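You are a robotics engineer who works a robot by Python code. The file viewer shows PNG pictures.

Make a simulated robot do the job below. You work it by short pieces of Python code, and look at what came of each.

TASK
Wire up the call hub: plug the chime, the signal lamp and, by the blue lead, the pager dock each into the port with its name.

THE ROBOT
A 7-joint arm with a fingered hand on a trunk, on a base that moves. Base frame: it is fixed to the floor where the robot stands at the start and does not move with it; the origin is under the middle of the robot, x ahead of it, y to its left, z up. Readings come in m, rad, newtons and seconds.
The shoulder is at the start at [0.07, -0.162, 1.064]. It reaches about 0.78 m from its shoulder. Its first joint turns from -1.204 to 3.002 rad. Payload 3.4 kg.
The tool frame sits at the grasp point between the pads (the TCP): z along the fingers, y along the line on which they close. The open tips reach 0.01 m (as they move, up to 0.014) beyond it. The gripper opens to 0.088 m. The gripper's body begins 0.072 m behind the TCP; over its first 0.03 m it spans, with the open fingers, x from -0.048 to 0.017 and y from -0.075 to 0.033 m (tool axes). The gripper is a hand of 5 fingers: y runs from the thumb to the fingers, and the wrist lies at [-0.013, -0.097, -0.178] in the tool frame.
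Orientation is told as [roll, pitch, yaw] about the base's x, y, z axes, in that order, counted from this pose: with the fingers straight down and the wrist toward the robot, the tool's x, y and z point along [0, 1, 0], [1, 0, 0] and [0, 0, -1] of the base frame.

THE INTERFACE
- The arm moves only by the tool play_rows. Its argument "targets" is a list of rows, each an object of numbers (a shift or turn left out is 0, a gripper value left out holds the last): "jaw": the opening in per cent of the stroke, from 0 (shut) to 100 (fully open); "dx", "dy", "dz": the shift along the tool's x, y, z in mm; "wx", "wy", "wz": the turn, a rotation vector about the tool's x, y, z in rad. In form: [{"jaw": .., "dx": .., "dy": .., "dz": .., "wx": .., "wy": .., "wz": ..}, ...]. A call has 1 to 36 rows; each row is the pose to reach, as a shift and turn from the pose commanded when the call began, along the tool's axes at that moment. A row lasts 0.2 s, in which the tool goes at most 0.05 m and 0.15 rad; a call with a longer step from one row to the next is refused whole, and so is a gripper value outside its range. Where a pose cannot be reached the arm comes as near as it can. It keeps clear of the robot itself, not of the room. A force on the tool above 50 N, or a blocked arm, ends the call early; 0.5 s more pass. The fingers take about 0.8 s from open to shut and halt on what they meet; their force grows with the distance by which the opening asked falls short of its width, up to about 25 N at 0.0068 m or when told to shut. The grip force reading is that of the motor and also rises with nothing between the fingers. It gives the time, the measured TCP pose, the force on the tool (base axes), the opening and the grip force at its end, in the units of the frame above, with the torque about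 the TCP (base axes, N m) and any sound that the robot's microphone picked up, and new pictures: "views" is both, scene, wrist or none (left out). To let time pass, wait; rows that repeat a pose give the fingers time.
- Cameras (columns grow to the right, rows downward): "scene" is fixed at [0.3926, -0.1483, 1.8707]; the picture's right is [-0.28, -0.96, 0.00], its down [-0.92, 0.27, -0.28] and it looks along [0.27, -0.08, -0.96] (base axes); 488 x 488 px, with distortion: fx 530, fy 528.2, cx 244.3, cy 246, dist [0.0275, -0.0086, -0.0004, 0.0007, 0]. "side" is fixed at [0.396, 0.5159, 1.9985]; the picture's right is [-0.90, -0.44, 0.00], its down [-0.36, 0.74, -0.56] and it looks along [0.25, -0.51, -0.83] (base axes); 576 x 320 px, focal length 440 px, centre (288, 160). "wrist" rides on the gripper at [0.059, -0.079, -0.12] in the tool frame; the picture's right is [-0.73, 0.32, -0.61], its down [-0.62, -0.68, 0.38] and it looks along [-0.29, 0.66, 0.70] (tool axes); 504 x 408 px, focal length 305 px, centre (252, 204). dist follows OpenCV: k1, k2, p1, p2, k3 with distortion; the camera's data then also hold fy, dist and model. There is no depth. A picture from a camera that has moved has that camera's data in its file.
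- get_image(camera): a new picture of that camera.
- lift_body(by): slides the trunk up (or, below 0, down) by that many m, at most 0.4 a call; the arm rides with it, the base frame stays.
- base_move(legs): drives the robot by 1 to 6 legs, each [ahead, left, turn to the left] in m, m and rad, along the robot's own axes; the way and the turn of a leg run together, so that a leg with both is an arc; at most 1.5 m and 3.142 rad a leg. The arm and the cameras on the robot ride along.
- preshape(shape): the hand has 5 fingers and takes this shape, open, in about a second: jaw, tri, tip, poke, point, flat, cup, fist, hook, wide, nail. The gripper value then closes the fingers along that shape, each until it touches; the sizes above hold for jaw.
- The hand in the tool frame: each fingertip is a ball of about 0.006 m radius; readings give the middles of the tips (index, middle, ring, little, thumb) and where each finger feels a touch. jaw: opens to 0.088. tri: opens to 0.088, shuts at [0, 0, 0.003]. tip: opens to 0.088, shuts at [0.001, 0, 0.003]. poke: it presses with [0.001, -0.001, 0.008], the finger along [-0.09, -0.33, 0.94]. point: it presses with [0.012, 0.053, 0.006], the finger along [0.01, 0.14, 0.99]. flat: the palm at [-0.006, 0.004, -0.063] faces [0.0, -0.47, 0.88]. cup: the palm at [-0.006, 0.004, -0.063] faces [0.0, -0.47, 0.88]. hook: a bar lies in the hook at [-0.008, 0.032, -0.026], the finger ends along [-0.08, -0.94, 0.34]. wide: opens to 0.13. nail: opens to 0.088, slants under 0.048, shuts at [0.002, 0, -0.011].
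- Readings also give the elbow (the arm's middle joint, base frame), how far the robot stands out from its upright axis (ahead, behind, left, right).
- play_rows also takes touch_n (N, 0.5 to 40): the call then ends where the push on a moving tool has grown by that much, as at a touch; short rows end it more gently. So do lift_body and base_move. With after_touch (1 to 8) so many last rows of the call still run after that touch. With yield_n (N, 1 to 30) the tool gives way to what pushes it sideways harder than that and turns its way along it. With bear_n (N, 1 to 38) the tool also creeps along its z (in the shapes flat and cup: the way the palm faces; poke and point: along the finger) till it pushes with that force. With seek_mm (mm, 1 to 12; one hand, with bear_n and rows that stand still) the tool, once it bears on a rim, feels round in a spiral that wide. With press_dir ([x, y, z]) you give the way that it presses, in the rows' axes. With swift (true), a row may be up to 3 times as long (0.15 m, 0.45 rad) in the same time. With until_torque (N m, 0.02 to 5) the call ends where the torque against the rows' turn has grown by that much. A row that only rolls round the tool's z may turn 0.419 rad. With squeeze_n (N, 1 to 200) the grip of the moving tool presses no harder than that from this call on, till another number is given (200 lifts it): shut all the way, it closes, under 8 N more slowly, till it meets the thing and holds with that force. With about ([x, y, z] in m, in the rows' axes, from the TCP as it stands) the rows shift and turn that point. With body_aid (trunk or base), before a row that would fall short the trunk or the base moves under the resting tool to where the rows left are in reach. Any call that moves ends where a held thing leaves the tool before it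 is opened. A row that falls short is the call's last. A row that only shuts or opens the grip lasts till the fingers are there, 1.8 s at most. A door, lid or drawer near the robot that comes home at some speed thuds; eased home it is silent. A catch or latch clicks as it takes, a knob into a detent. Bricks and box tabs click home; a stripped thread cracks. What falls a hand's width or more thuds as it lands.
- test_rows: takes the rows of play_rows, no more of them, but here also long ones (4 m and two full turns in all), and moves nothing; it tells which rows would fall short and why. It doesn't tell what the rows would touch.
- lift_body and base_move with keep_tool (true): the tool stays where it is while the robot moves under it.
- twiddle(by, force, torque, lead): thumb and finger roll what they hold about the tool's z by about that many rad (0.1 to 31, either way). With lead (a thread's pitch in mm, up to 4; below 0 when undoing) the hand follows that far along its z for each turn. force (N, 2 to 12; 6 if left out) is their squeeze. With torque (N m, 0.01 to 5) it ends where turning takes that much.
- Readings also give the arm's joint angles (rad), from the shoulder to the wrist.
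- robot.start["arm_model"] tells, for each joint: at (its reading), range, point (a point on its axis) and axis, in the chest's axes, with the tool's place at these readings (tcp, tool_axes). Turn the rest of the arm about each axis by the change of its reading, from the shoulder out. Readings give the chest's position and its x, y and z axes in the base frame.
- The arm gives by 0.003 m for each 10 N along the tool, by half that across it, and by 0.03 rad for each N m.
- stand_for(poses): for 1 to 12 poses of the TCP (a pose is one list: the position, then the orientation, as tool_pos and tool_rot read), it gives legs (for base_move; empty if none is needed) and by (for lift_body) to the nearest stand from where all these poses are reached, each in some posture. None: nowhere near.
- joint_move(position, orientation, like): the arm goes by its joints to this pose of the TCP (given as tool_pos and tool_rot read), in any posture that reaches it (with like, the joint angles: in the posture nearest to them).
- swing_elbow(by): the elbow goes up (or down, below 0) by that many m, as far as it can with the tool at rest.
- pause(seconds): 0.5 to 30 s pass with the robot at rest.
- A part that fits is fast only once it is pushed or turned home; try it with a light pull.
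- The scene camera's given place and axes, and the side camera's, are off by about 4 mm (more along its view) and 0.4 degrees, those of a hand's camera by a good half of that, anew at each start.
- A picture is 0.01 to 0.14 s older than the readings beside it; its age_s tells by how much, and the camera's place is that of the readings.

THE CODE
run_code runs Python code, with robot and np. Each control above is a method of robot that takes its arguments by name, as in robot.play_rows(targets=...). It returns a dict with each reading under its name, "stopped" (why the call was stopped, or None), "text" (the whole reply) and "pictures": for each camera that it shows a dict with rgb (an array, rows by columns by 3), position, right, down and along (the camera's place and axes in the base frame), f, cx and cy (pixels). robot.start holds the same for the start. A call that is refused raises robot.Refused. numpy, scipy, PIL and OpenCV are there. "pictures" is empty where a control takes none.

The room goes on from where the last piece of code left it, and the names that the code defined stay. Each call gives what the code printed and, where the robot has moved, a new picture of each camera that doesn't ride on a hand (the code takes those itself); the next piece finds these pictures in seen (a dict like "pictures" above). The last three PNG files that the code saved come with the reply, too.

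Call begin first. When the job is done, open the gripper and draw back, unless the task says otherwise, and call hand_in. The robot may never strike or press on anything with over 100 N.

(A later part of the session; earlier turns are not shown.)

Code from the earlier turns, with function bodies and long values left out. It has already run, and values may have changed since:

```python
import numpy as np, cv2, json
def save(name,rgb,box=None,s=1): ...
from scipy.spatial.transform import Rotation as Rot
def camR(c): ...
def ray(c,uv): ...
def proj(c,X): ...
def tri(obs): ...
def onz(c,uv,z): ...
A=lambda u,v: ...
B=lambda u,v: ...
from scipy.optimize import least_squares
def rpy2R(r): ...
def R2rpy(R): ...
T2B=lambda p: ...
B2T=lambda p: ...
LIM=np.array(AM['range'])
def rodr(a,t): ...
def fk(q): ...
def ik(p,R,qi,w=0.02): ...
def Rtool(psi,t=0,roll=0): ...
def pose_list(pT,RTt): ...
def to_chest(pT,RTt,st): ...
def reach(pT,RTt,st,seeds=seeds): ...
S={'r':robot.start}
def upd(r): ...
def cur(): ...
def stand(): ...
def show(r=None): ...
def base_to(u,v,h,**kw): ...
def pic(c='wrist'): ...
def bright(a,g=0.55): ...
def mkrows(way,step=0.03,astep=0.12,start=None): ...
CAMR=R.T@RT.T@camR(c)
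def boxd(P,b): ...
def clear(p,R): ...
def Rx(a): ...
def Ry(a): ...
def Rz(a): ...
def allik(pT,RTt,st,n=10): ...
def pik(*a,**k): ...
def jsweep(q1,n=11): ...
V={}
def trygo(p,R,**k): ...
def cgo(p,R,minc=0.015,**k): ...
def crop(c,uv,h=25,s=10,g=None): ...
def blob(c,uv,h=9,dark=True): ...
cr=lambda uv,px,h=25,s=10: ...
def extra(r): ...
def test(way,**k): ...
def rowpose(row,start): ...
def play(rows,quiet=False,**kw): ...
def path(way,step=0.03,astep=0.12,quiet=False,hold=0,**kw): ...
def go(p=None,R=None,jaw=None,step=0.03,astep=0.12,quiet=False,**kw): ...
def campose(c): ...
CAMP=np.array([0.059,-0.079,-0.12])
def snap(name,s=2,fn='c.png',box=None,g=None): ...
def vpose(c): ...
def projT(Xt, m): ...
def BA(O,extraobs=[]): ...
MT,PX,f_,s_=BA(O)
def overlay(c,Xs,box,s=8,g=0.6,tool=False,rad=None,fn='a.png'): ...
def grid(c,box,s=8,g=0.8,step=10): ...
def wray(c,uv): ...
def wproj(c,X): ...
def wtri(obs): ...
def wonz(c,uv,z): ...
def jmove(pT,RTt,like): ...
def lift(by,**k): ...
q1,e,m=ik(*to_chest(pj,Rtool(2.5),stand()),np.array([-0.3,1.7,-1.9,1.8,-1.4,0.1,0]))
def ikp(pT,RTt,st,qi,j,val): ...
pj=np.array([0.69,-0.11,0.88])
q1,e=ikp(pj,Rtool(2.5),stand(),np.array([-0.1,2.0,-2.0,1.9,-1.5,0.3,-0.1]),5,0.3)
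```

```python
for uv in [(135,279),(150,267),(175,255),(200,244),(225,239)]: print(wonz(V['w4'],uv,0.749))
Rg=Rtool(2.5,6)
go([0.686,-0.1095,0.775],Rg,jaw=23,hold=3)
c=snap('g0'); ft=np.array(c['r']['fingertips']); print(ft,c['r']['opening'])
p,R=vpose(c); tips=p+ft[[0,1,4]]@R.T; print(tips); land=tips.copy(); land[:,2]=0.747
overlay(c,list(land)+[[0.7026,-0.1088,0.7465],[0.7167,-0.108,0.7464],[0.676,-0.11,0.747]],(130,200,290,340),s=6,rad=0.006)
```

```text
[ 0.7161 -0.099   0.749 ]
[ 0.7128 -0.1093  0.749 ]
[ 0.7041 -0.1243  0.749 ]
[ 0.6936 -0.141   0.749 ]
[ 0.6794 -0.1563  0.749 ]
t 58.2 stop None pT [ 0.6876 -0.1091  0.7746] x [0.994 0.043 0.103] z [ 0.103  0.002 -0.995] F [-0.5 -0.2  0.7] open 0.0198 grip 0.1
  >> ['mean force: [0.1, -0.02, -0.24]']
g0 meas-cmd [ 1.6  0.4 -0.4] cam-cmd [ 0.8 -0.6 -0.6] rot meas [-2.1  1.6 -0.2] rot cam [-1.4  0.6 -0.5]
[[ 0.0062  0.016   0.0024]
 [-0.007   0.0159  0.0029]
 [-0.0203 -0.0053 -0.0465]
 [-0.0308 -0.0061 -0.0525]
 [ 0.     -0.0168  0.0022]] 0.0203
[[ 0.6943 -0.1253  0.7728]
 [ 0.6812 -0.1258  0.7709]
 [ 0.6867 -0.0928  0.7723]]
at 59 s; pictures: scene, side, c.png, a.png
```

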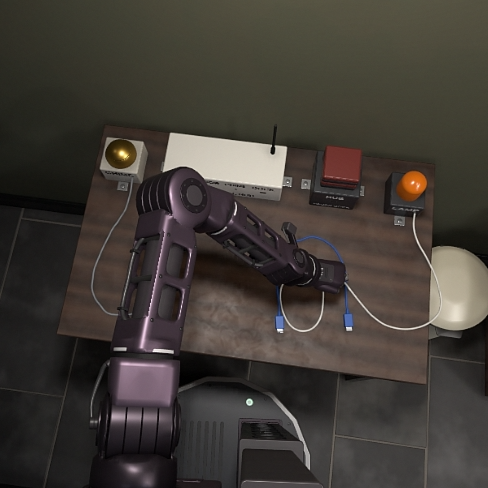

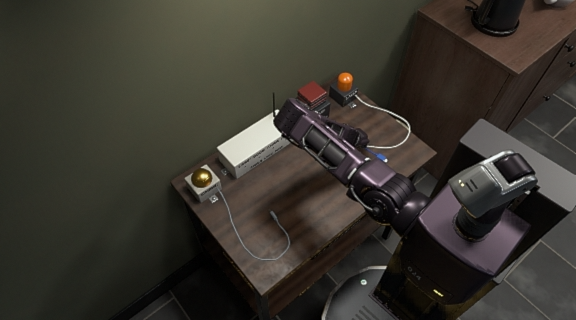

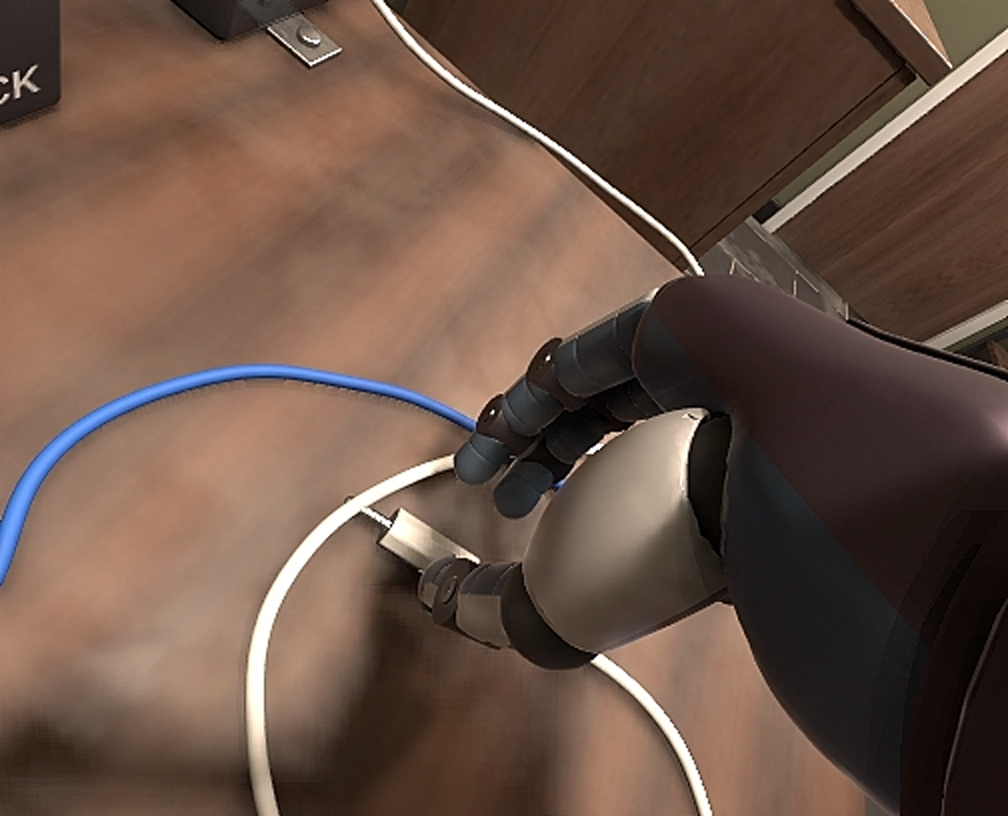

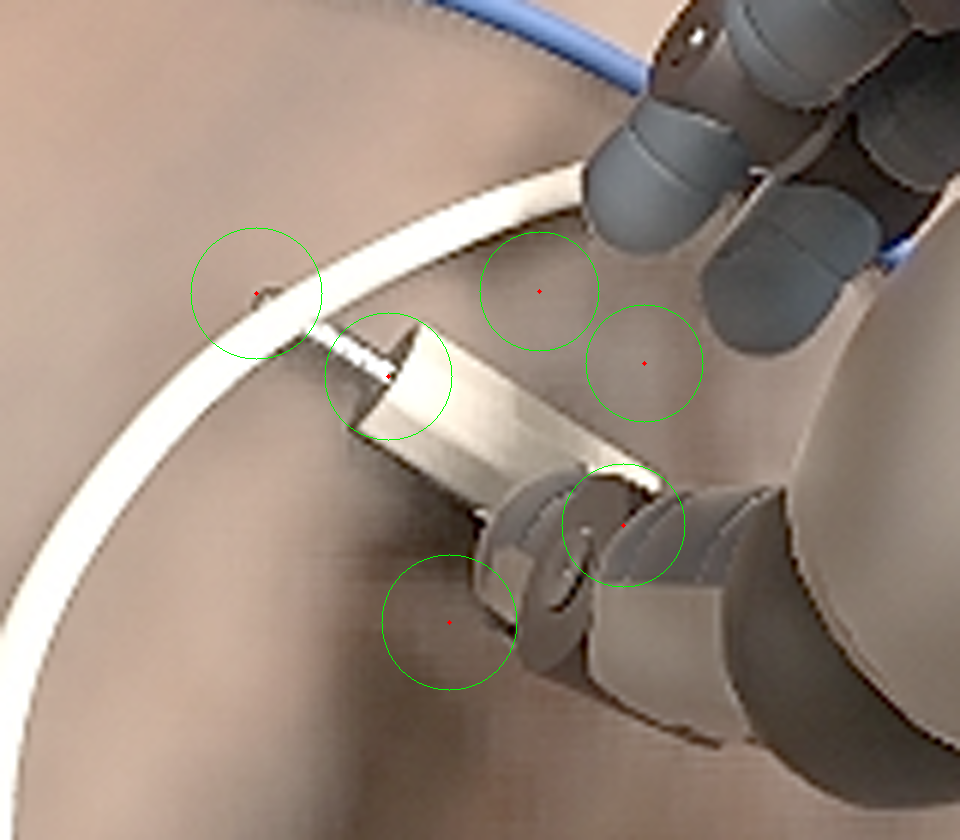

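```python
Rg=Rtool(2.5,3)
go([0.6858,-0.1095,0.760],Rg)
r=go([0.6858,-0.1095,0.738],Rg,step=0.002,touch_n=2.0)
c=snap('g1',box=(130,180,330,350),s=5); print(c['r']['text'])
```

```text
t 59.4 stop None pT [ 0.6854 -0.1111  0.7605] x [0.998 0.044 0.05 ] z [ 0.05   0.    -0.999] F [-0.7  0.3  1.1] open 0.0203 grip 0.1
t 61.3 stop stopped in row 7: the force on the tool changed by as much as was asked; the commanded pose now lies on the row's line, as far along as the tool got pT [ 0.6849 -0.1101  0.7507] x [0.998 0.043 0.051] z [ 0.051 -0.002 -0.999] F [ 0.8 -0.3 -1. ] open 0.0212 grip 0.0
  >> ['touch: [-, [-0.0102, 0.0139, 0.0112], -, -, -]', "stopped in row 7: the force on the tool changed by as much as was asked; the commanded pose now lies on the row's line, as far along as the tool got"]
g1 meas-cmd [-0.1 -0.   0. ] cam-cmd [ 1.9 -1.6  0.1] rot meas [0. 0. 0.] rot cam [-0.1  1.5  0.3]
t: 61.8
tool_pos: [0.5828, -0.3761, 0.7507]
tool_rot: [0.051, -0.004, -1.942]
contact_force: [0.5, 0.2, 0.0]
mean force: [0.03, 0.02, 0.42]
moment: [-0.04, 0.03, 0.02]
opening: 0.0213
grip_force: 0.0
shape: tri
fingertips: [[0.0062, 0.016, 0.0024], [-0.007, 0.0159, 0.0029], [-0.0203, -0.0053, -0.0465], [-0.0308, -0.0061, -0.0525], [0.0, -0.0168, 0.0022]]
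touch: [-, [-0.0118, 0.015, 0.0099], -, -, -]
joint angles: [0.157, 1.559, -2.477, 1.796, -0.384, -0.265, -1.117]
elbow: [0.6851, -0.1187, 1.1197]
trunk travel left (down, up): [-0.63, 0.31]
robot x, y, heading: [0.2199, -0.0199, 1.248]
stands out: [0.261, 0.273, 0.261, 0.533]
chest position: [0.2225, -0.0197, 1.1428]
chest axes: [[0.316, 0.9488, 0.001], [-0.9488, 0.316, 0.0025], [0.0021, -0.0018, 1.0]]
stops so far: 1
at 62 s; pictures: scene, side, c.png
```

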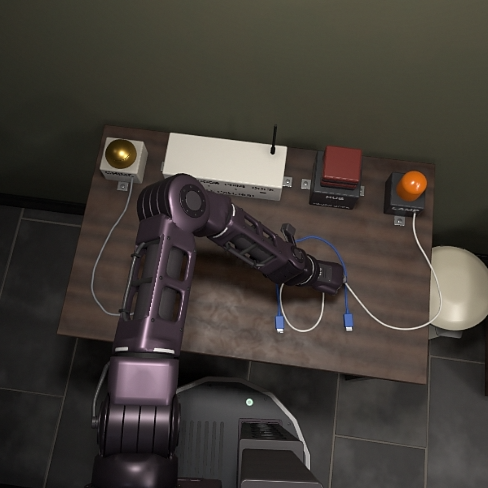

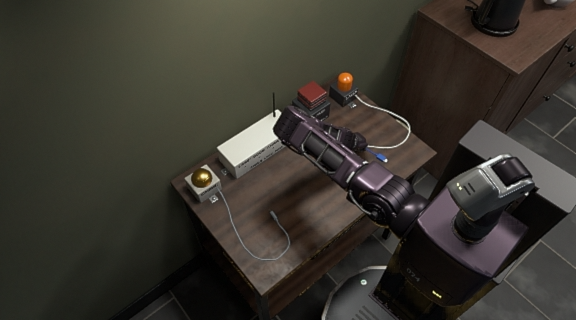

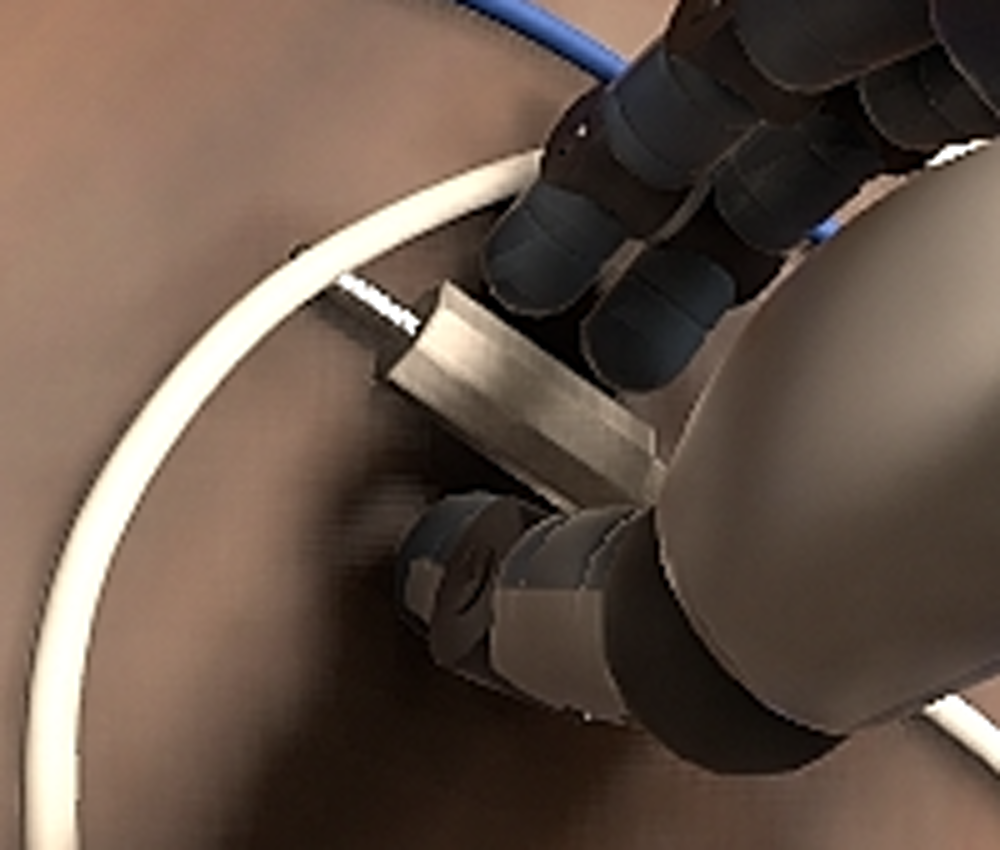

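```python
r=play([dict(jaw=0)],squeeze_n=6)
r=play([dict(jaw=0)]*2)
c=snap('g2',box=(130,180,330,350),s=5,g=0.7); print(c['r']['text'])
```

```text
t 62.9 stop None pT [ 0.6863 -0.1084  0.7508] x [0.998 0.043 0.051] z [ 0.051 -0.002 -0.999] F [-0.1 -0.3  1.8] open 0.0091 grip 6.3
  >> ['mean force: [-0.2, -0.24, 0.95]', 'touch: [[0.0069, 0.0053, 0.0035], [-0.0094, 0.0057, 0.0063], -, -, [-0.0001, -0.0061, 0.0038]]']
t 63.6 stop None pT [ 0.6863 -0.1084  0.7508] x [0.998 0.043 0.051] z [ 0.051 -0.002 -0.999] F [0.5 0.1 1.1] open 0.0081 grip 6.5
  >> ['mean force: [-0.09, -0.2, 1.14]', 'touch: [[0.0071, 0.0058, 0.0041], [-0.0064, 0.0042, 0.0032], -, -, [-0.0003, -0.0058, 0.0031]]']
g2 meas-cmd [1.3 1.7 0.1] cam-cmd [ 0.8 -0.2 -1.1] rot meas [0. 0. 0.] rot cam [2.8 1.6 0.7]
t: 64.2
tool_pos: [0.5848, -0.3751, 0.7508]
tool_rot: [0.051, -0.004, -1.942]
contact_force: [0.4, -0.1, 1.3]
mean force: [0.27, -0.36, 0.53]
moment: [-0.01, -0.01, -0.02]
opening: 0.0081
grip_force: 6.4
shape: tri
fingertips: [[0.0072, 0.0101, 0.0029], [-0.0068, 0.0091, 0.0031], [-0.0211, -0.006, -0.0535], [-0.0296, -0.0066, -0.0581], [0.0, -0.0102, 0.0023]]
touch: [[0.0075, 0.0062, 0.0047], [-0.0072, 0.0042, 0.0037], -, -, [-0.0001, -0.0057, 0.0038]]
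joint angles: [0.159, 1.56, -2.475, 1.794, -0.375, -0.262, -1.126]
elbow: [0.6834, -0.1155, 1.1196]
trunk travel left (down, up): [-0.63, 0.31]
robot x, y, heading: [0.2199, -0.0199, 1.248]
stands out: [0.261, 0.268, 0.261, 0.534]
chest position: [0.2224, -0.0197, 1.1428]
chest axes: [[0.316, 0.9488, 0.001], [-0.9488, 0.316, 0.0024], [0.002, -0.0017, 1.0]]
stops so far: 1
at 64 s; pictures: scene, side, c.png
```

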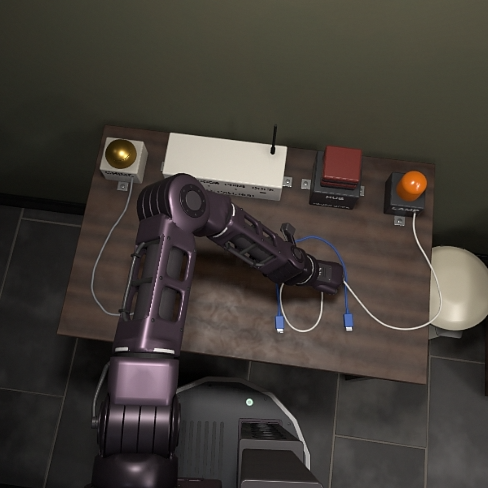

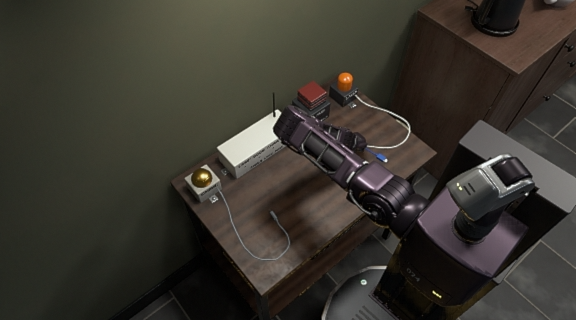

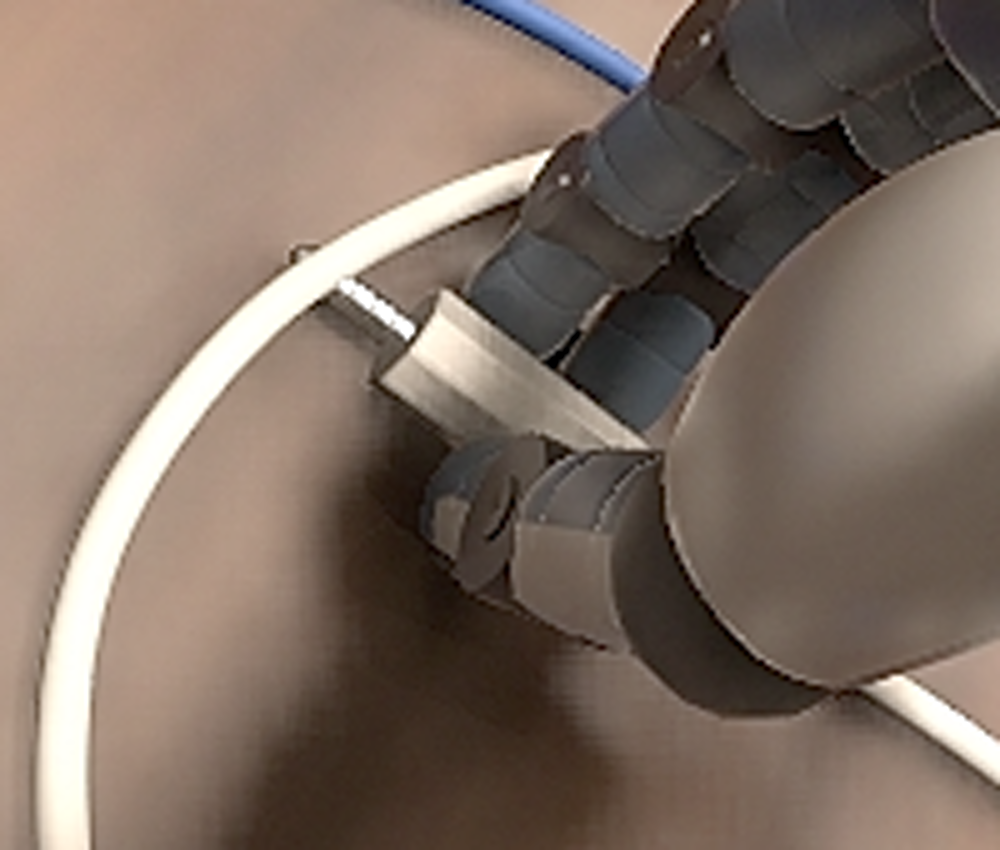

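```python
r=play([dict(jaw=0)]*3,squeeze_n=16)
print(r['fingertips'])
p=S['cmd'][0]
path([(p+[-0.004,0,0.001],None),(p+[-0.025,0,0.003],None)],step=0.005)
c=snap('g3',g=0.8); print(c['r']['fingertips'],extra(c['r']))
```

```text
t 64.9 stop None pT [ 0.6862 -0.1082  0.7509] x [0.998 0.043 0.051] z [ 0.051 -0.002 -0.999] F [0.4 0.3 1.4] open 0.0071 grip 16.2
  >> ['mean force: [-0.01, 0.07, 1.29]', 'touch: [[0.0078, 0.0058, 0.0038], [-0.0079, 0.0059, 0.0026], -, -, [-0.0005, -0.0058, 0.0032]]']
[[0.0083, 0.0091, 0.003], [-0.0082, 0.0089, 0.0036], [-0.0212, -0.0041, -0.0546], [-0.0307, -0.0042, -0.0589], [0.0, -0.0098, 0.0015]]
t 66.6 stop None pT [ 0.6618 -0.1114  0.7557] x [0.997 0.045 0.055] z [ 0.055 -0.001 -0.998] F [1.8 0.4 5.1] open 0.0064 grip 4.8
  >> ['touch: [[0.0065, 0.0047, 0.0061], [-0.0066, 0.004, 0.0072], -, -, [0.0003, -0.0036, 0.0052]]']
g3 meas-cmd [ 1.8 -1.3  2. ] cam-cmd [ 3.8 -0.9  2.1] rot meas [ 1.2 -4.   2. ] rot cam [-1.6 -1.6  0.1]
[[0.0072, 0.0072, 0.0022], [-0.0076, 0.0069, 0.0039], [-0.0204, -0.0051, -0.0497], [-0.0309, -0.0069, -0.0556], [0.0011, -0.0077, 0.0021]] ['mean force: [2.08, -0.35, 4.55]', 'touch: [[0.0069, 0.0037, 0.0056], [-0.007, 0.0035, 0.0067], -, -, [0.0, -0.0038, 0.0048]]']
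at 67 s; pictures: scene, side, c.png
```

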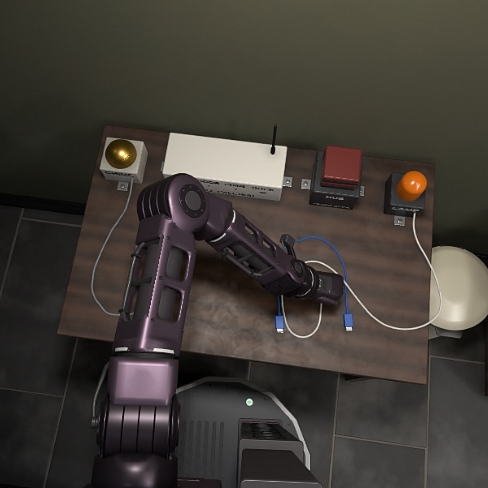

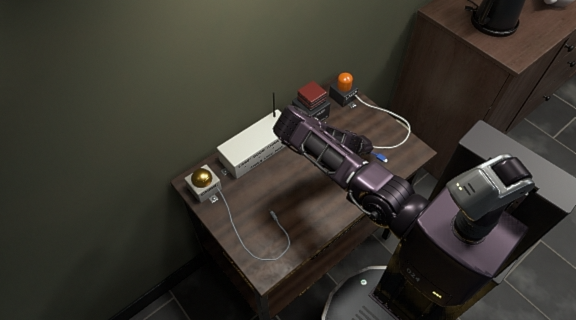

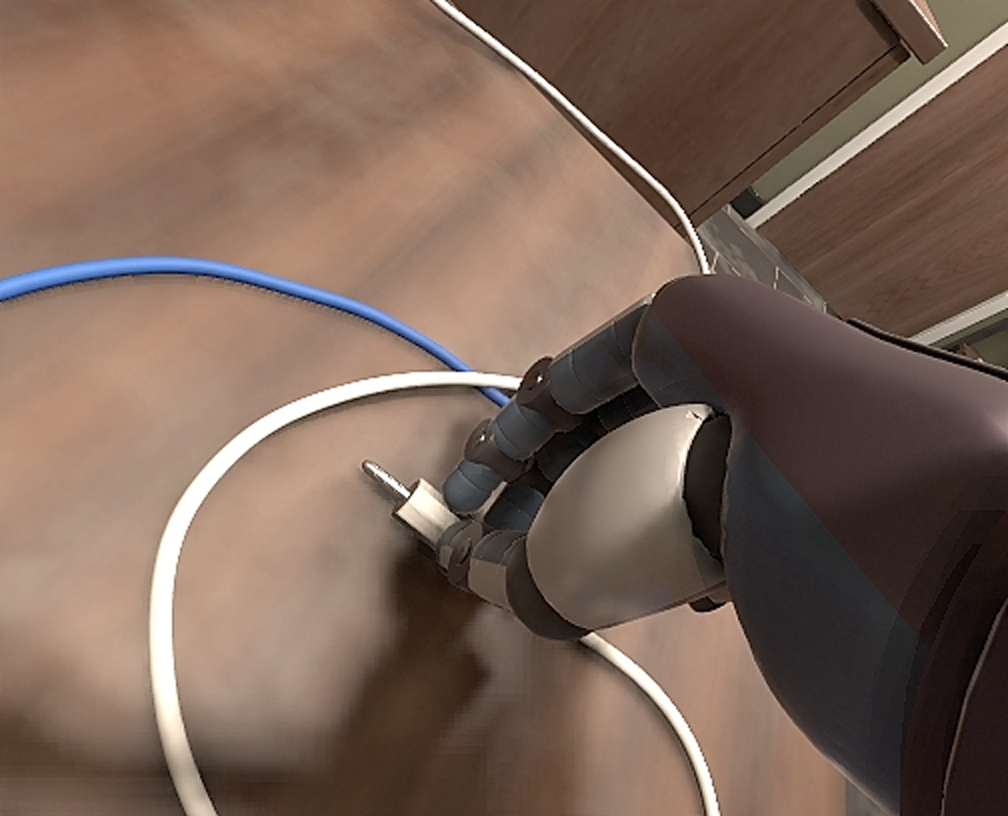

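```python
play([dict(jaw=22)]*2)
go(S['cmd'][0]+[0,0,0.045],Rtool(2.5,0))
r=upd(robot.preshape(shape='nail')); print(r['fingertips'],r['opening'])
for j in (50,35,23,12,0):
    r=play([dict(jaw=j)]*3,quiet=True,squeeze_n=5); print(j,r['opening'],r['fingertips'])
    if j==12: snap('n0',fn='a.png',box=(130,160,330,350),s=5,g=0.7)
r=play([dict(jaw=23)]*3)
c=snap('g4',g=0.8)
```

```text
t 69.0 stop None pT [ 0.6614 -0.1113  0.756 ] x [0.998 0.045 0.052] z [ 0.052 -0.002 -0.999] F [ 0.3 -0.6 -0.3] open 0.0178 grip 0.1
  >> ['mean force: [0.42, -0.1, 0.77]']
t 69.8 stop None pT [ 0.6611 -0.1074  0.7977] x [0.999 0.045 0.002] z [ 0.002  0.004 -1.   ] F [ 0.3 -0.9 -0.8] open 0.0178 grip 0.1
[[0.0007, 0.047, 0.0034], [-0.0079, -0.002, -0.0378], [-0.0212, -0.0063, -0.0469], [-0.0312, -0.0074, -0.0521], [-0.0008, -0.0496, 0.0011]] 0.0806
  >> ['mean force: [0.17, 0.27, 0.08]']
50 0.0439 [[0.0008, 0.028, -0.0103], [-0.0075, -0.0031, -0.0389], [-0.0215, -0.0057, -0.0462], [-0.0312, -0.0074, -0.0521], [0.0014, -0.0283, -0.0118]]
  >> ['mean force: [0.05, 0.0, 0.11]']
35 0.0311 [[0.001, 0.0213, -0.0111], [-0.0085, -0.0025, -0.0404], [-0.0215, -0.0057, -0.0462], [-0.0312, -0.0074, -0.0521], [0.0011, -0.0218, -0.0108]]
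  >> ['mean force: [-0.13, -0.26, -0.08]']
23 0.0192 [[0.0019, 0.0164, -0.0092], [-0.0085, -0.0025, -0.0404], [-0.0215, -0.0057, -0.0462], [-0.0312, -0.0074, -0.0521], [0.0012, -0.0168, -0.0115]]
  >> ['mean force: [-0.06, 0.01, 0.0]']
12 0.0115 [[0.003, 0.0123, -0.0101], [-0.0074, -0.0047, -0.0393], [-0.0215, -0.0057, -0.0462], [-0.0312, -0.0074, -0.0521], [0.0013, -0.0125, -0.0117]]
n0 meas-cmd [ 1.2  2.4 -0.9] cam-cmd [ 0.9  0.3 -2.4] rot meas [ 4.1 -1.8  1.8] rot cam [ 3.3 -1.7  0.2]
  >> ['mean force: [-0.1, -0.03, -0.08]']
0 0.0002 [[0.0039, 0.003, -0.0097], [-0.0075, -0.0026, -0.0446], [-0.0212, -0.0052, -0.0501], [-0.0302, -0.0058, -0.0541], [0.0026, -0.0056, -0.0121]]
t 80.8 stop None pT [ 0.6611 -0.1076  0.7977] x [0.999 0.045 0.002] z [ 0.002  0.004 -1.   ] F [-0.6  1.1 -0.9] open 0.0196 grip 0.1
  >> ['mean force: [-0.07, 0.22, -0.17]']
g4 meas-cmd [ 1.2  2.4 -1. ] cam-cmd [ 0.9  0.3 -2.4] rot meas [ 4.1 -1.8  1.8] rot cam [ 3.4 -1.7  0.3]
at 81 s; pictures: scene, side, a.png, c.png
```

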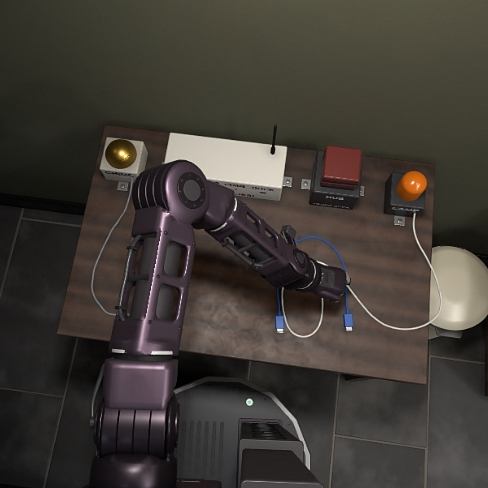

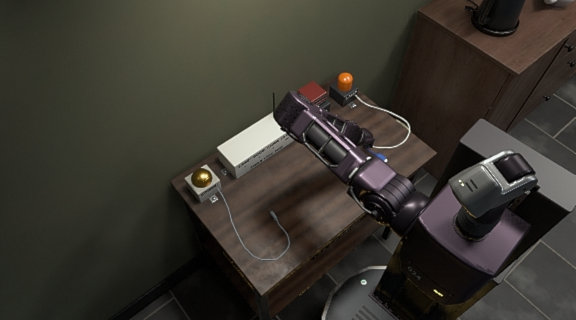

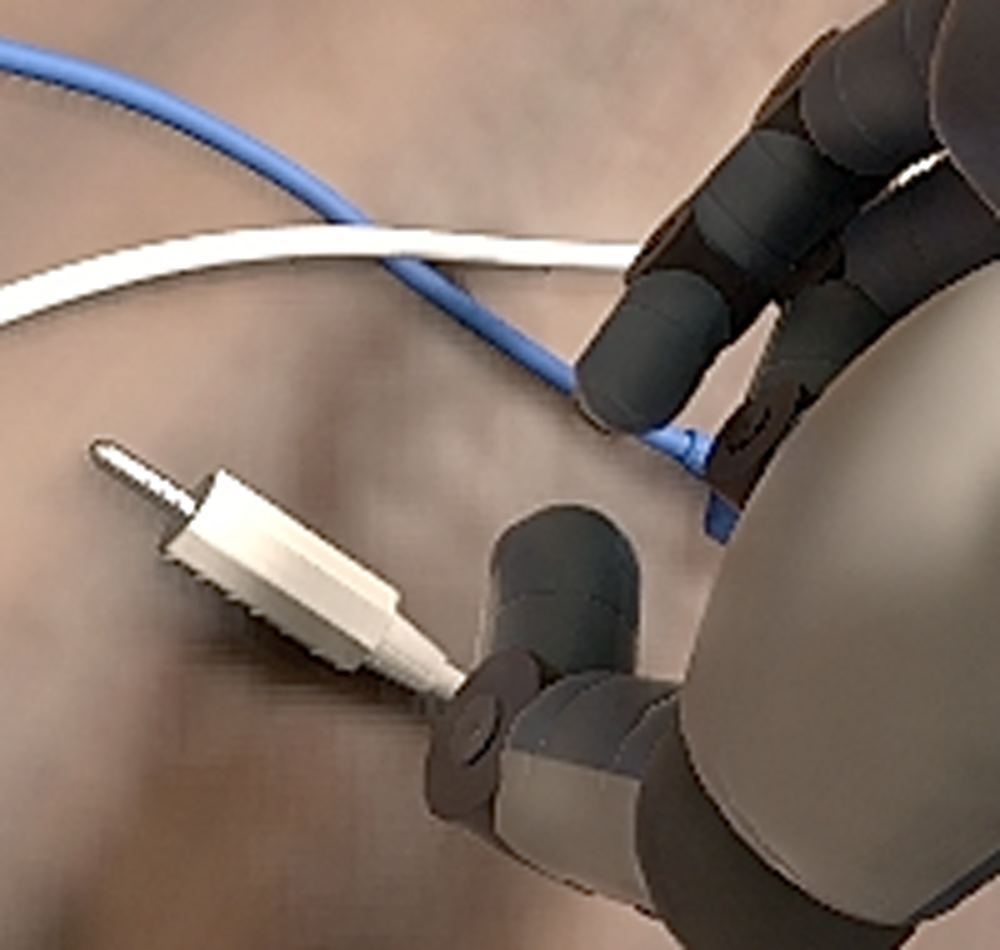

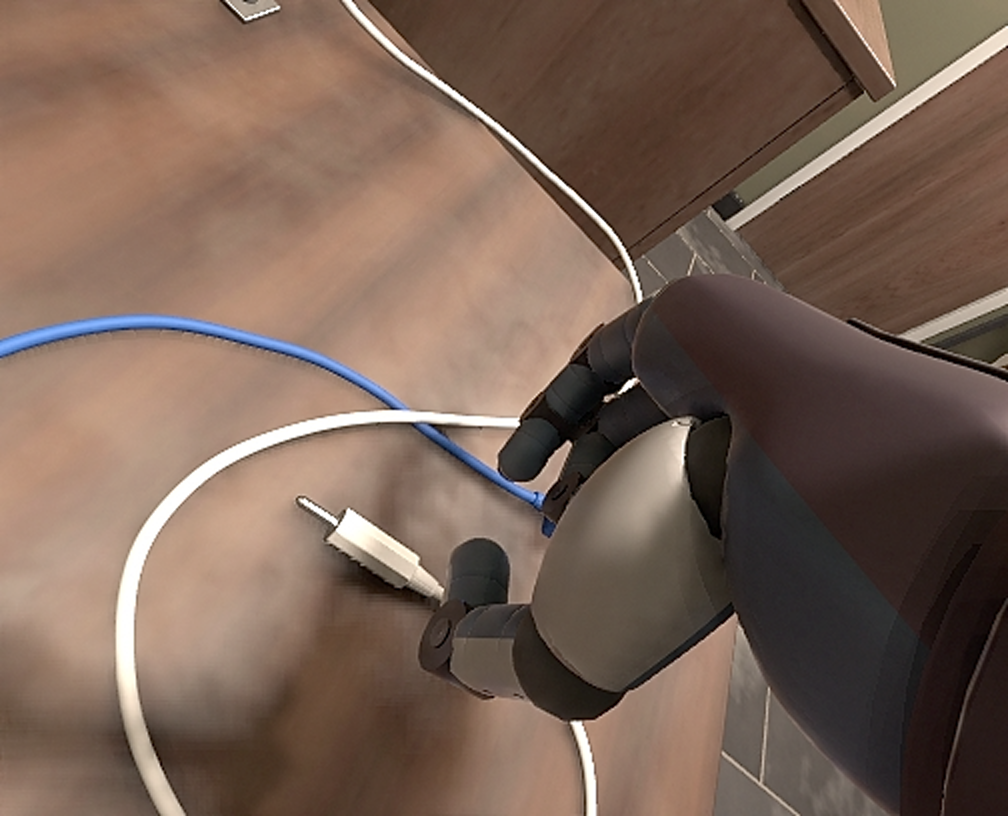

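```python
ZT=0.7402
def roundplug(tip,d,up=np.array([0,0,1.]),L=0.0265,D=0.0108,pin=0.014):
    d=np.array(d)/np.linalg.norm(d); s=np.cross(up,d); s/=np.linalg.norm(s); u=np.cross(d,s); r=D/2/np.cos(np.pi/8)
    f=tip-d*pin; b=f-d*L; segs=[(tip,f)]
    for k in range(8):
        o=lambda k: r*(np.cos((k+.5)*np.pi/4)*s+np.sin((k+.5)*np.pi/4)*u)
        segs+=[(f+o(k),b+o(k)),(f+o(k),f+o(k+1)),(b+o(k),b+o(k+1))]
    return segs
def drawsegs(c,segs,box,s=8,g=0.8,tool=False,a=None,col=(255,0,0)):
    if a is None: a=grid(c,box,s,g)
    for A_,B_ in segs:
        q=[((projT(X,MT) if tool else wproj(c,X))-box[:2]+.5)*s-.5 for X in (A_,B_)]
        cv2.line(a,tuple(int(round(t)) for t in q[0]),tuple(int(round(t)) for t in q[1]),col,1,cv2.LINE_AA)
    return a
c=V['n0']; tip=wonz(c,(148.0,248.8),0.7457); rear=wonz(c,(219.5,296.0),0.7457); d=(tip-rear)/np.linalg.norm(tip-rear)
print(tip,rear,np.degrees(np.arctan2(d[1],d[0])))
save('a.png',drawsegs(c,roundplug(tip,d),(135,235,235,310),10))
```

```text
[ 0.6953 -0.108   0.7457] [ 0.6414 -0.1119  0.7457] 4.211050306392339
at 81 s; pictures: a.png
```

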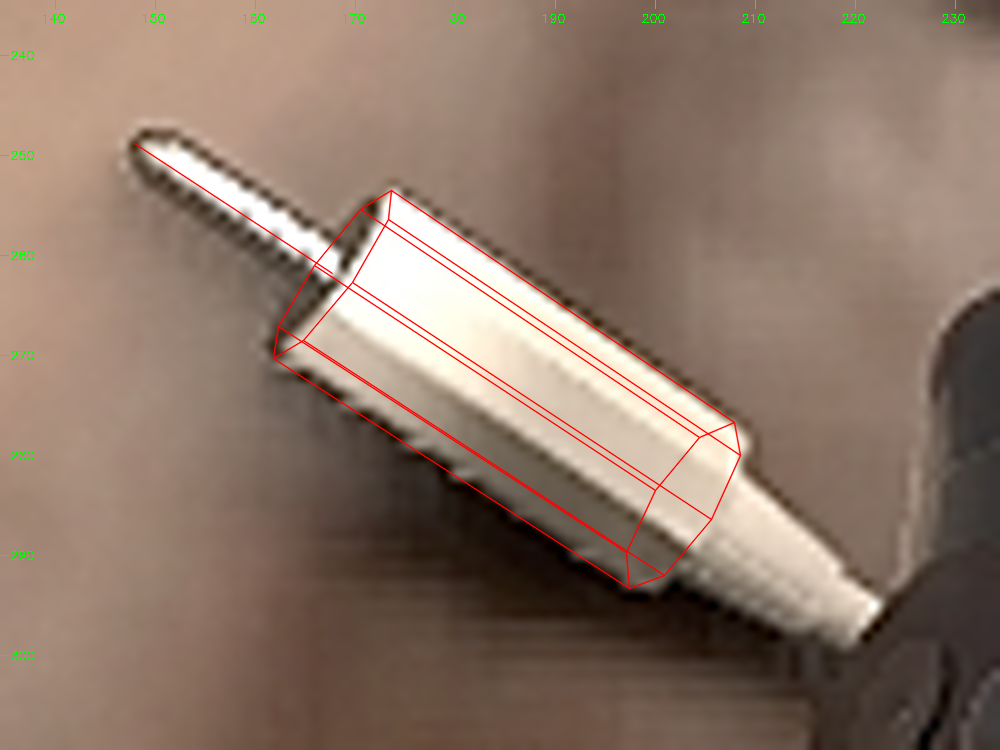

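```python
def bias():
    c=pic(); pc,Rc=campose(c); p,R=cur(); return (pc+p)/2-S['cmd'][0]
Rg=Rtool(4.2,0)
g=tip-d*0.030-Rg@np.array([0.002,0,0])
go([g[0],g[1],0.752],Rg); b=bias(); print(b)
go([g[0]-b[0],g[1]-b[1],0.742],Rg,step=0.004)
r=go([g[0]-b[0],g[1]-b[1],0.726],Rg,step=0.002,touch_n=2.5)
c=snap('g5',fn='a.png',box=(150,170,350,340),s=5,g=0.7); print(extra(c['r']),c['r']['fingertips'])
```

```text
t 82.3 stop None pT [ 0.6643 -0.1103  0.7507] x [ 0.997  0.074 -0.002] z [-0.002  0.006 -1.   ] F [-0.   0.9  0.7] open 0.0196 grip 0.1
[ 0.0008 -0.0002 -0.0008]
t 83.3 stop None pT [ 0.6631 -0.1099  0.741 ] x [ 0.997  0.072 -0.002] z [-0.002  0.006 -1.   ] F [-0.5 -0.4 -0.3] open 0.0196 grip 0.0
t 85.0 stop stopped in row 6: the force on the tool changed by as much as was asked; the commanded pose now lies on the row's line, as far along as the tool got pT [ 0.6639 -0.1105  0.7359] x [ 0.997  0.074 -0.002] z [-0.002  0.006 -1.   ] F [-1.1 -0.4  0.6] open 0.0197 grip 0.0
  >> ['touch: [[0.0054, 0.0126, -0.0037], -, -, -, -]', "stopped in row 6: the force on the tool changed by as much as was asked; the commanded pose now lies on the row's line, as far along as the tool got"]
g5 meas-cmd [-2.   2.   1.1] cam-cmd [-0.1  0.3  1.3] rot meas [ 0.1 -2.  -2. ] rot cam [-0.2 -0.3 -0.7]
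['mean force: [0.18, -0.1, 0.89]', 'touch: [[0.0047, 0.0144, -0.0039], -, -, -, -]'] [[0.0018, 0.0169, -0.0097], [-0.0067, -0.0033, -0.0403], [-0.0212, -0.0059, -0.047], [-0.0307, -0.0071, -0.0516], [0.0022, -0.0171, -0.0112]]
at 86 s; pictures: scene, side, a.png
```

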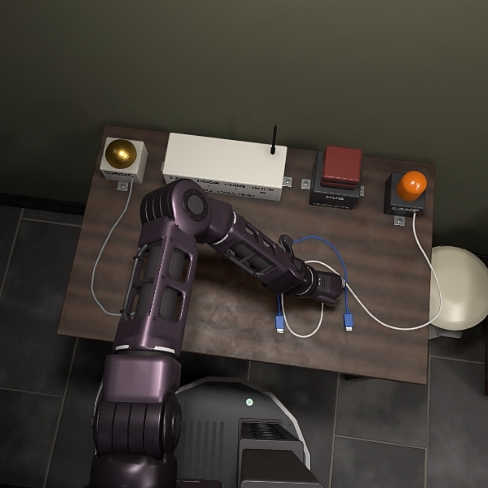

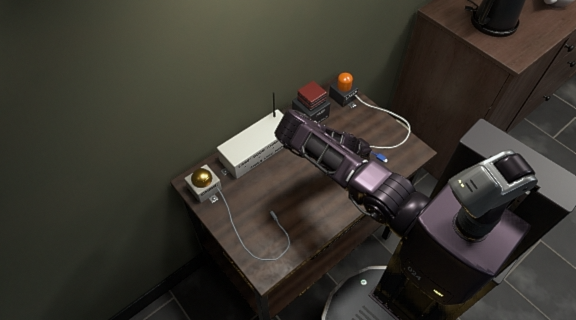

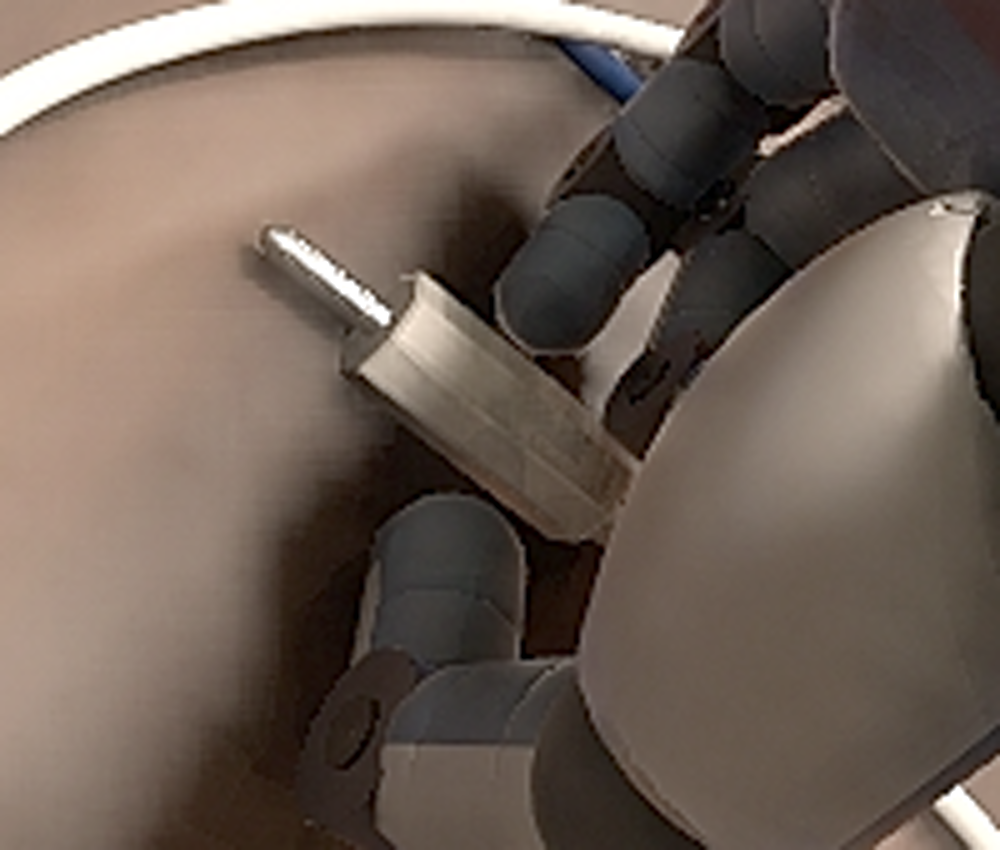

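```python
r=play([dict()]*5,bear_n=3)
r=play([dict(jaw=0)]*5,bear_n=3,squeeze_n=5); print(r['fingertips'])
c=snap('g6',fn='a.png',box=(150,170,350,340),s=5,g=0.7)
go(S['cmd'][0]+[0,0,0.024],step=0.008)
c=snap('g7',fn='b.png',box=(150,170,350,340),s=5,g=0.7); print(extra(c['r']),c['r']['fingertips'])
```

```text
t 86.7 stop None pT [ 0.6623 -0.1102  0.7342] x [ 0.997  0.072 -0.002] z [-0.002  0.004 -1.   ] F [-1.2 -0.4  3.3] open 0.0209 grip 0.1
  >> ['mean force: [-0.33, -0.56, 1.96]', 'touch: [[0.0054, 0.0127, -0.0051], -, -, -, -]']
t 88.7 stop None pT [ 0.6626 -0.1096  0.734 ] x [ 0.997  0.075 -0.002] z [-0.003  0.009 -1.   ] F [-0.2  0.9  2.5] open 0.0085 grip 5.0
  >> ['mean force: [0.18, -0.3, 2.24]', 'touch: [[0.0033, 0.0069, -0.0091], -, -, -, [0.0021, -0.0071, -0.0108]]']
[[0.0034, 0.0083, -0.011], [-0.0067, -0.004, -0.0474], [-0.0198, -0.0056, -0.0531], [-0.0297, -0.0058, -0.0568], [0.0019, -0.012, -0.0116]]
g6 meas-cmd [0.  0.  0.1] cam-cmd [ 1.  -0.7  0.8] rot meas [0. 0. 0.] rot cam [-2.4  0.9 -1.6]
t 90.1 stop None pT [ 0.6632 -0.1081  0.7571] x [ 0.997  0.075 -0.002] z [-0.003  0.009 -1.   ] F [ 1.   0.2 -0.1] open 0.0077 grip 4.8
  >> ['touch: [[0.0038, 0.0047, -0.0101], -, -, -, [0.0017, -0.0064, -0.011]]']
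g7 meas-cmd [ 0.7  1.5 -0.9] cam-cmd [ 1.3 -0.3 -0.6] rot meas [-0. -0. -2.] rot cam [-2.1 -1.3 -1.5]
['mean force: [-0.43, -0.26, -0.26]', 'touch: [[0.0028, 0.0053, -0.0105], -, -, -, [0.0015, -0.0065, -0.011]]'] [[0.0031, 0.0092, -0.0113], [-0.0068, -0.0031, -0.0477], [-0.021, -0.005, -0.0532], [-0.0314, -0.0051, -0.0578], [0.0019, -0.012, -0.0116]]
at 91 s; pictures: scene, side, a.png, b.png
```

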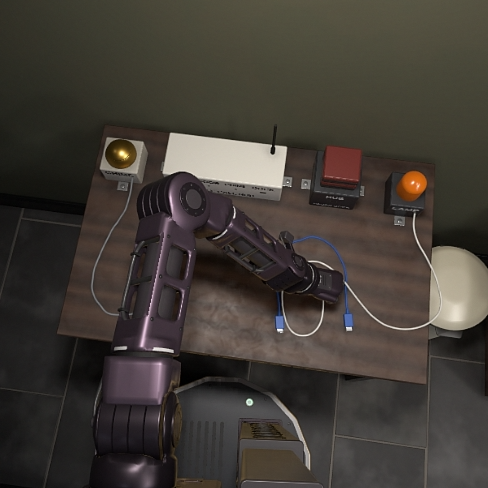

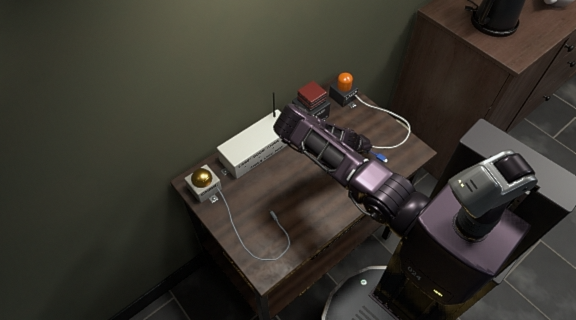

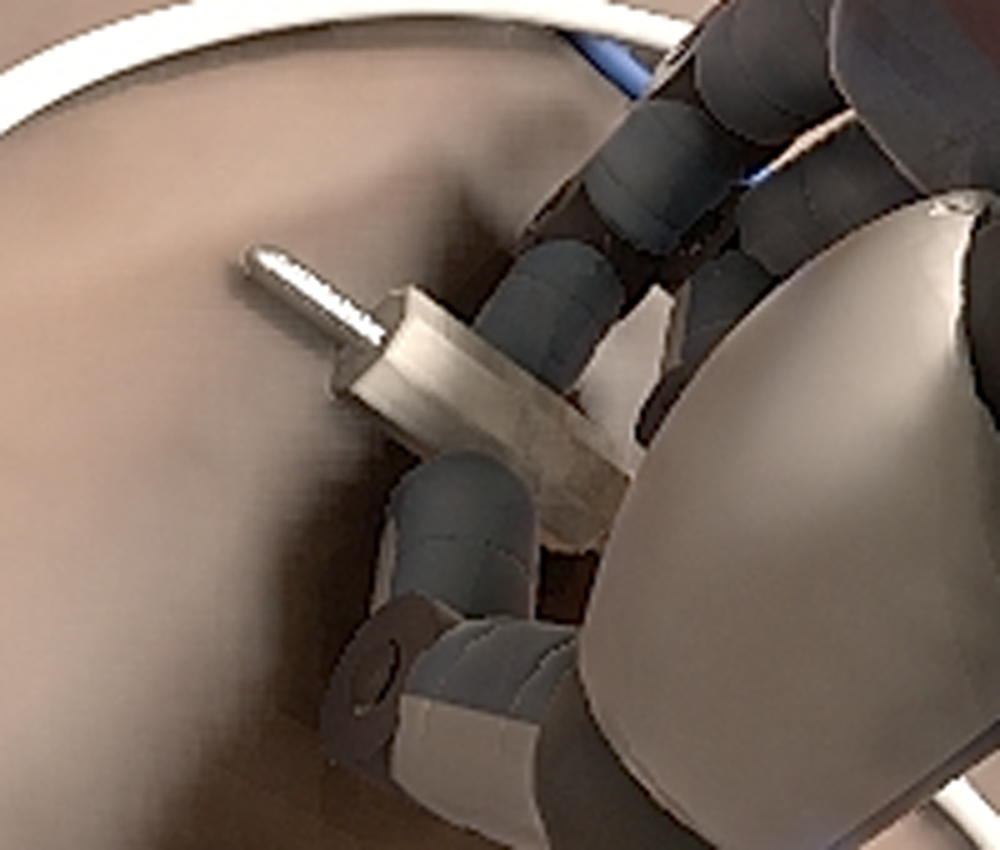

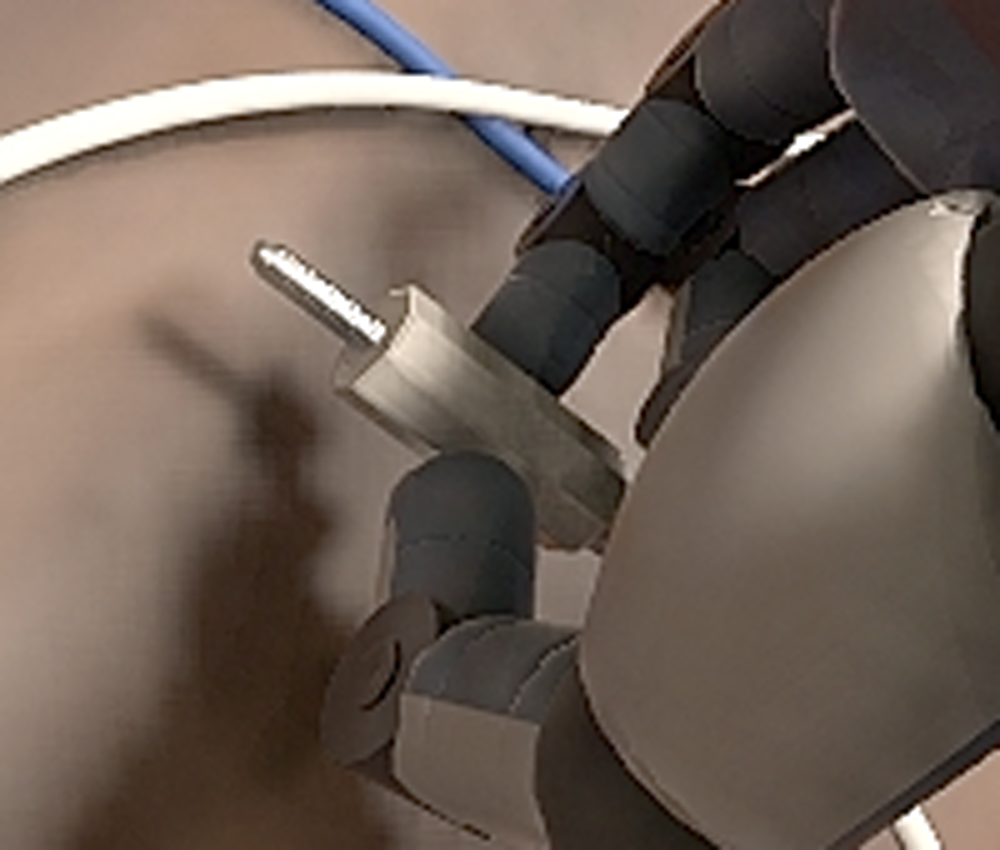

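```python
BX=(180,195,300,295)
ims=[grid(V['g6'],BX,5,0.7),grid(V['g7'],BX,5,0.7)]
for sq in (9,14):
    r=play([dict(jaw=0)]*3,squeeze_n=sq); print(r['fingertips'][0],r['fingertips'][4])
    c=snap('g8_%d'%sq,fn=None); ims.append(grid(c,BX,5,0.7))
save('a.png',np.vstack([np.hstack(ims[:2]),np.hstack(ims[2:])]))
```

```text
t 91.3 stop None pT [ 0.6634 -0.1081  0.757 ] x [ 0.997  0.073 -0.002] z [-0.003  0.009 -1.   ] F [-0.8  0.4  0.2] open 0.0071 grip 9.3
  >> ['mean force: [0.06, 0.08, -0.37]', 'touch: [[0.0043, 0.004, -0.0107], -, -, -, [0.0024, -0.0068, -0.0108]]']
[0.0031, 0.0079, -0.0107] [0.0001, -0.0116, -0.0122]
g8_9 meas-cmd [ 0.7  1.5 -1. ] cam-cmd [ 1.2 -0.3 -0.7] rot meas [-0. -0. -2.] rot cam [-2.  -1.2 -1.6]
t 92.7 stop None pT [ 0.6634 -0.1081  0.7569] x [ 0.997  0.073 -0.002] z [-0.003  0.009 -1.   ] F [ 0.   0.  -0.9] open 0.0058 grip 14.3
  >> ['mean force: [-0.41, 0.22, -0.02]', 'touch: [[0.0042, 0.0036, -0.0094], -, -, -, [0.0019, -0.0067, -0.0106]]']
[0.0045, 0.0079, -0.0114] [0.0008, -0.0106, -0.0121]
g8_14 meas-cmd [ 0.7  1.5 -1. ] cam-cmd [ 1.3 -0.3 -0.7] rot meas [-0. -0. -2.] rot cam [-2.  -1.2 -1.6]
at 93 s; pictures: scene, side, a.png
```

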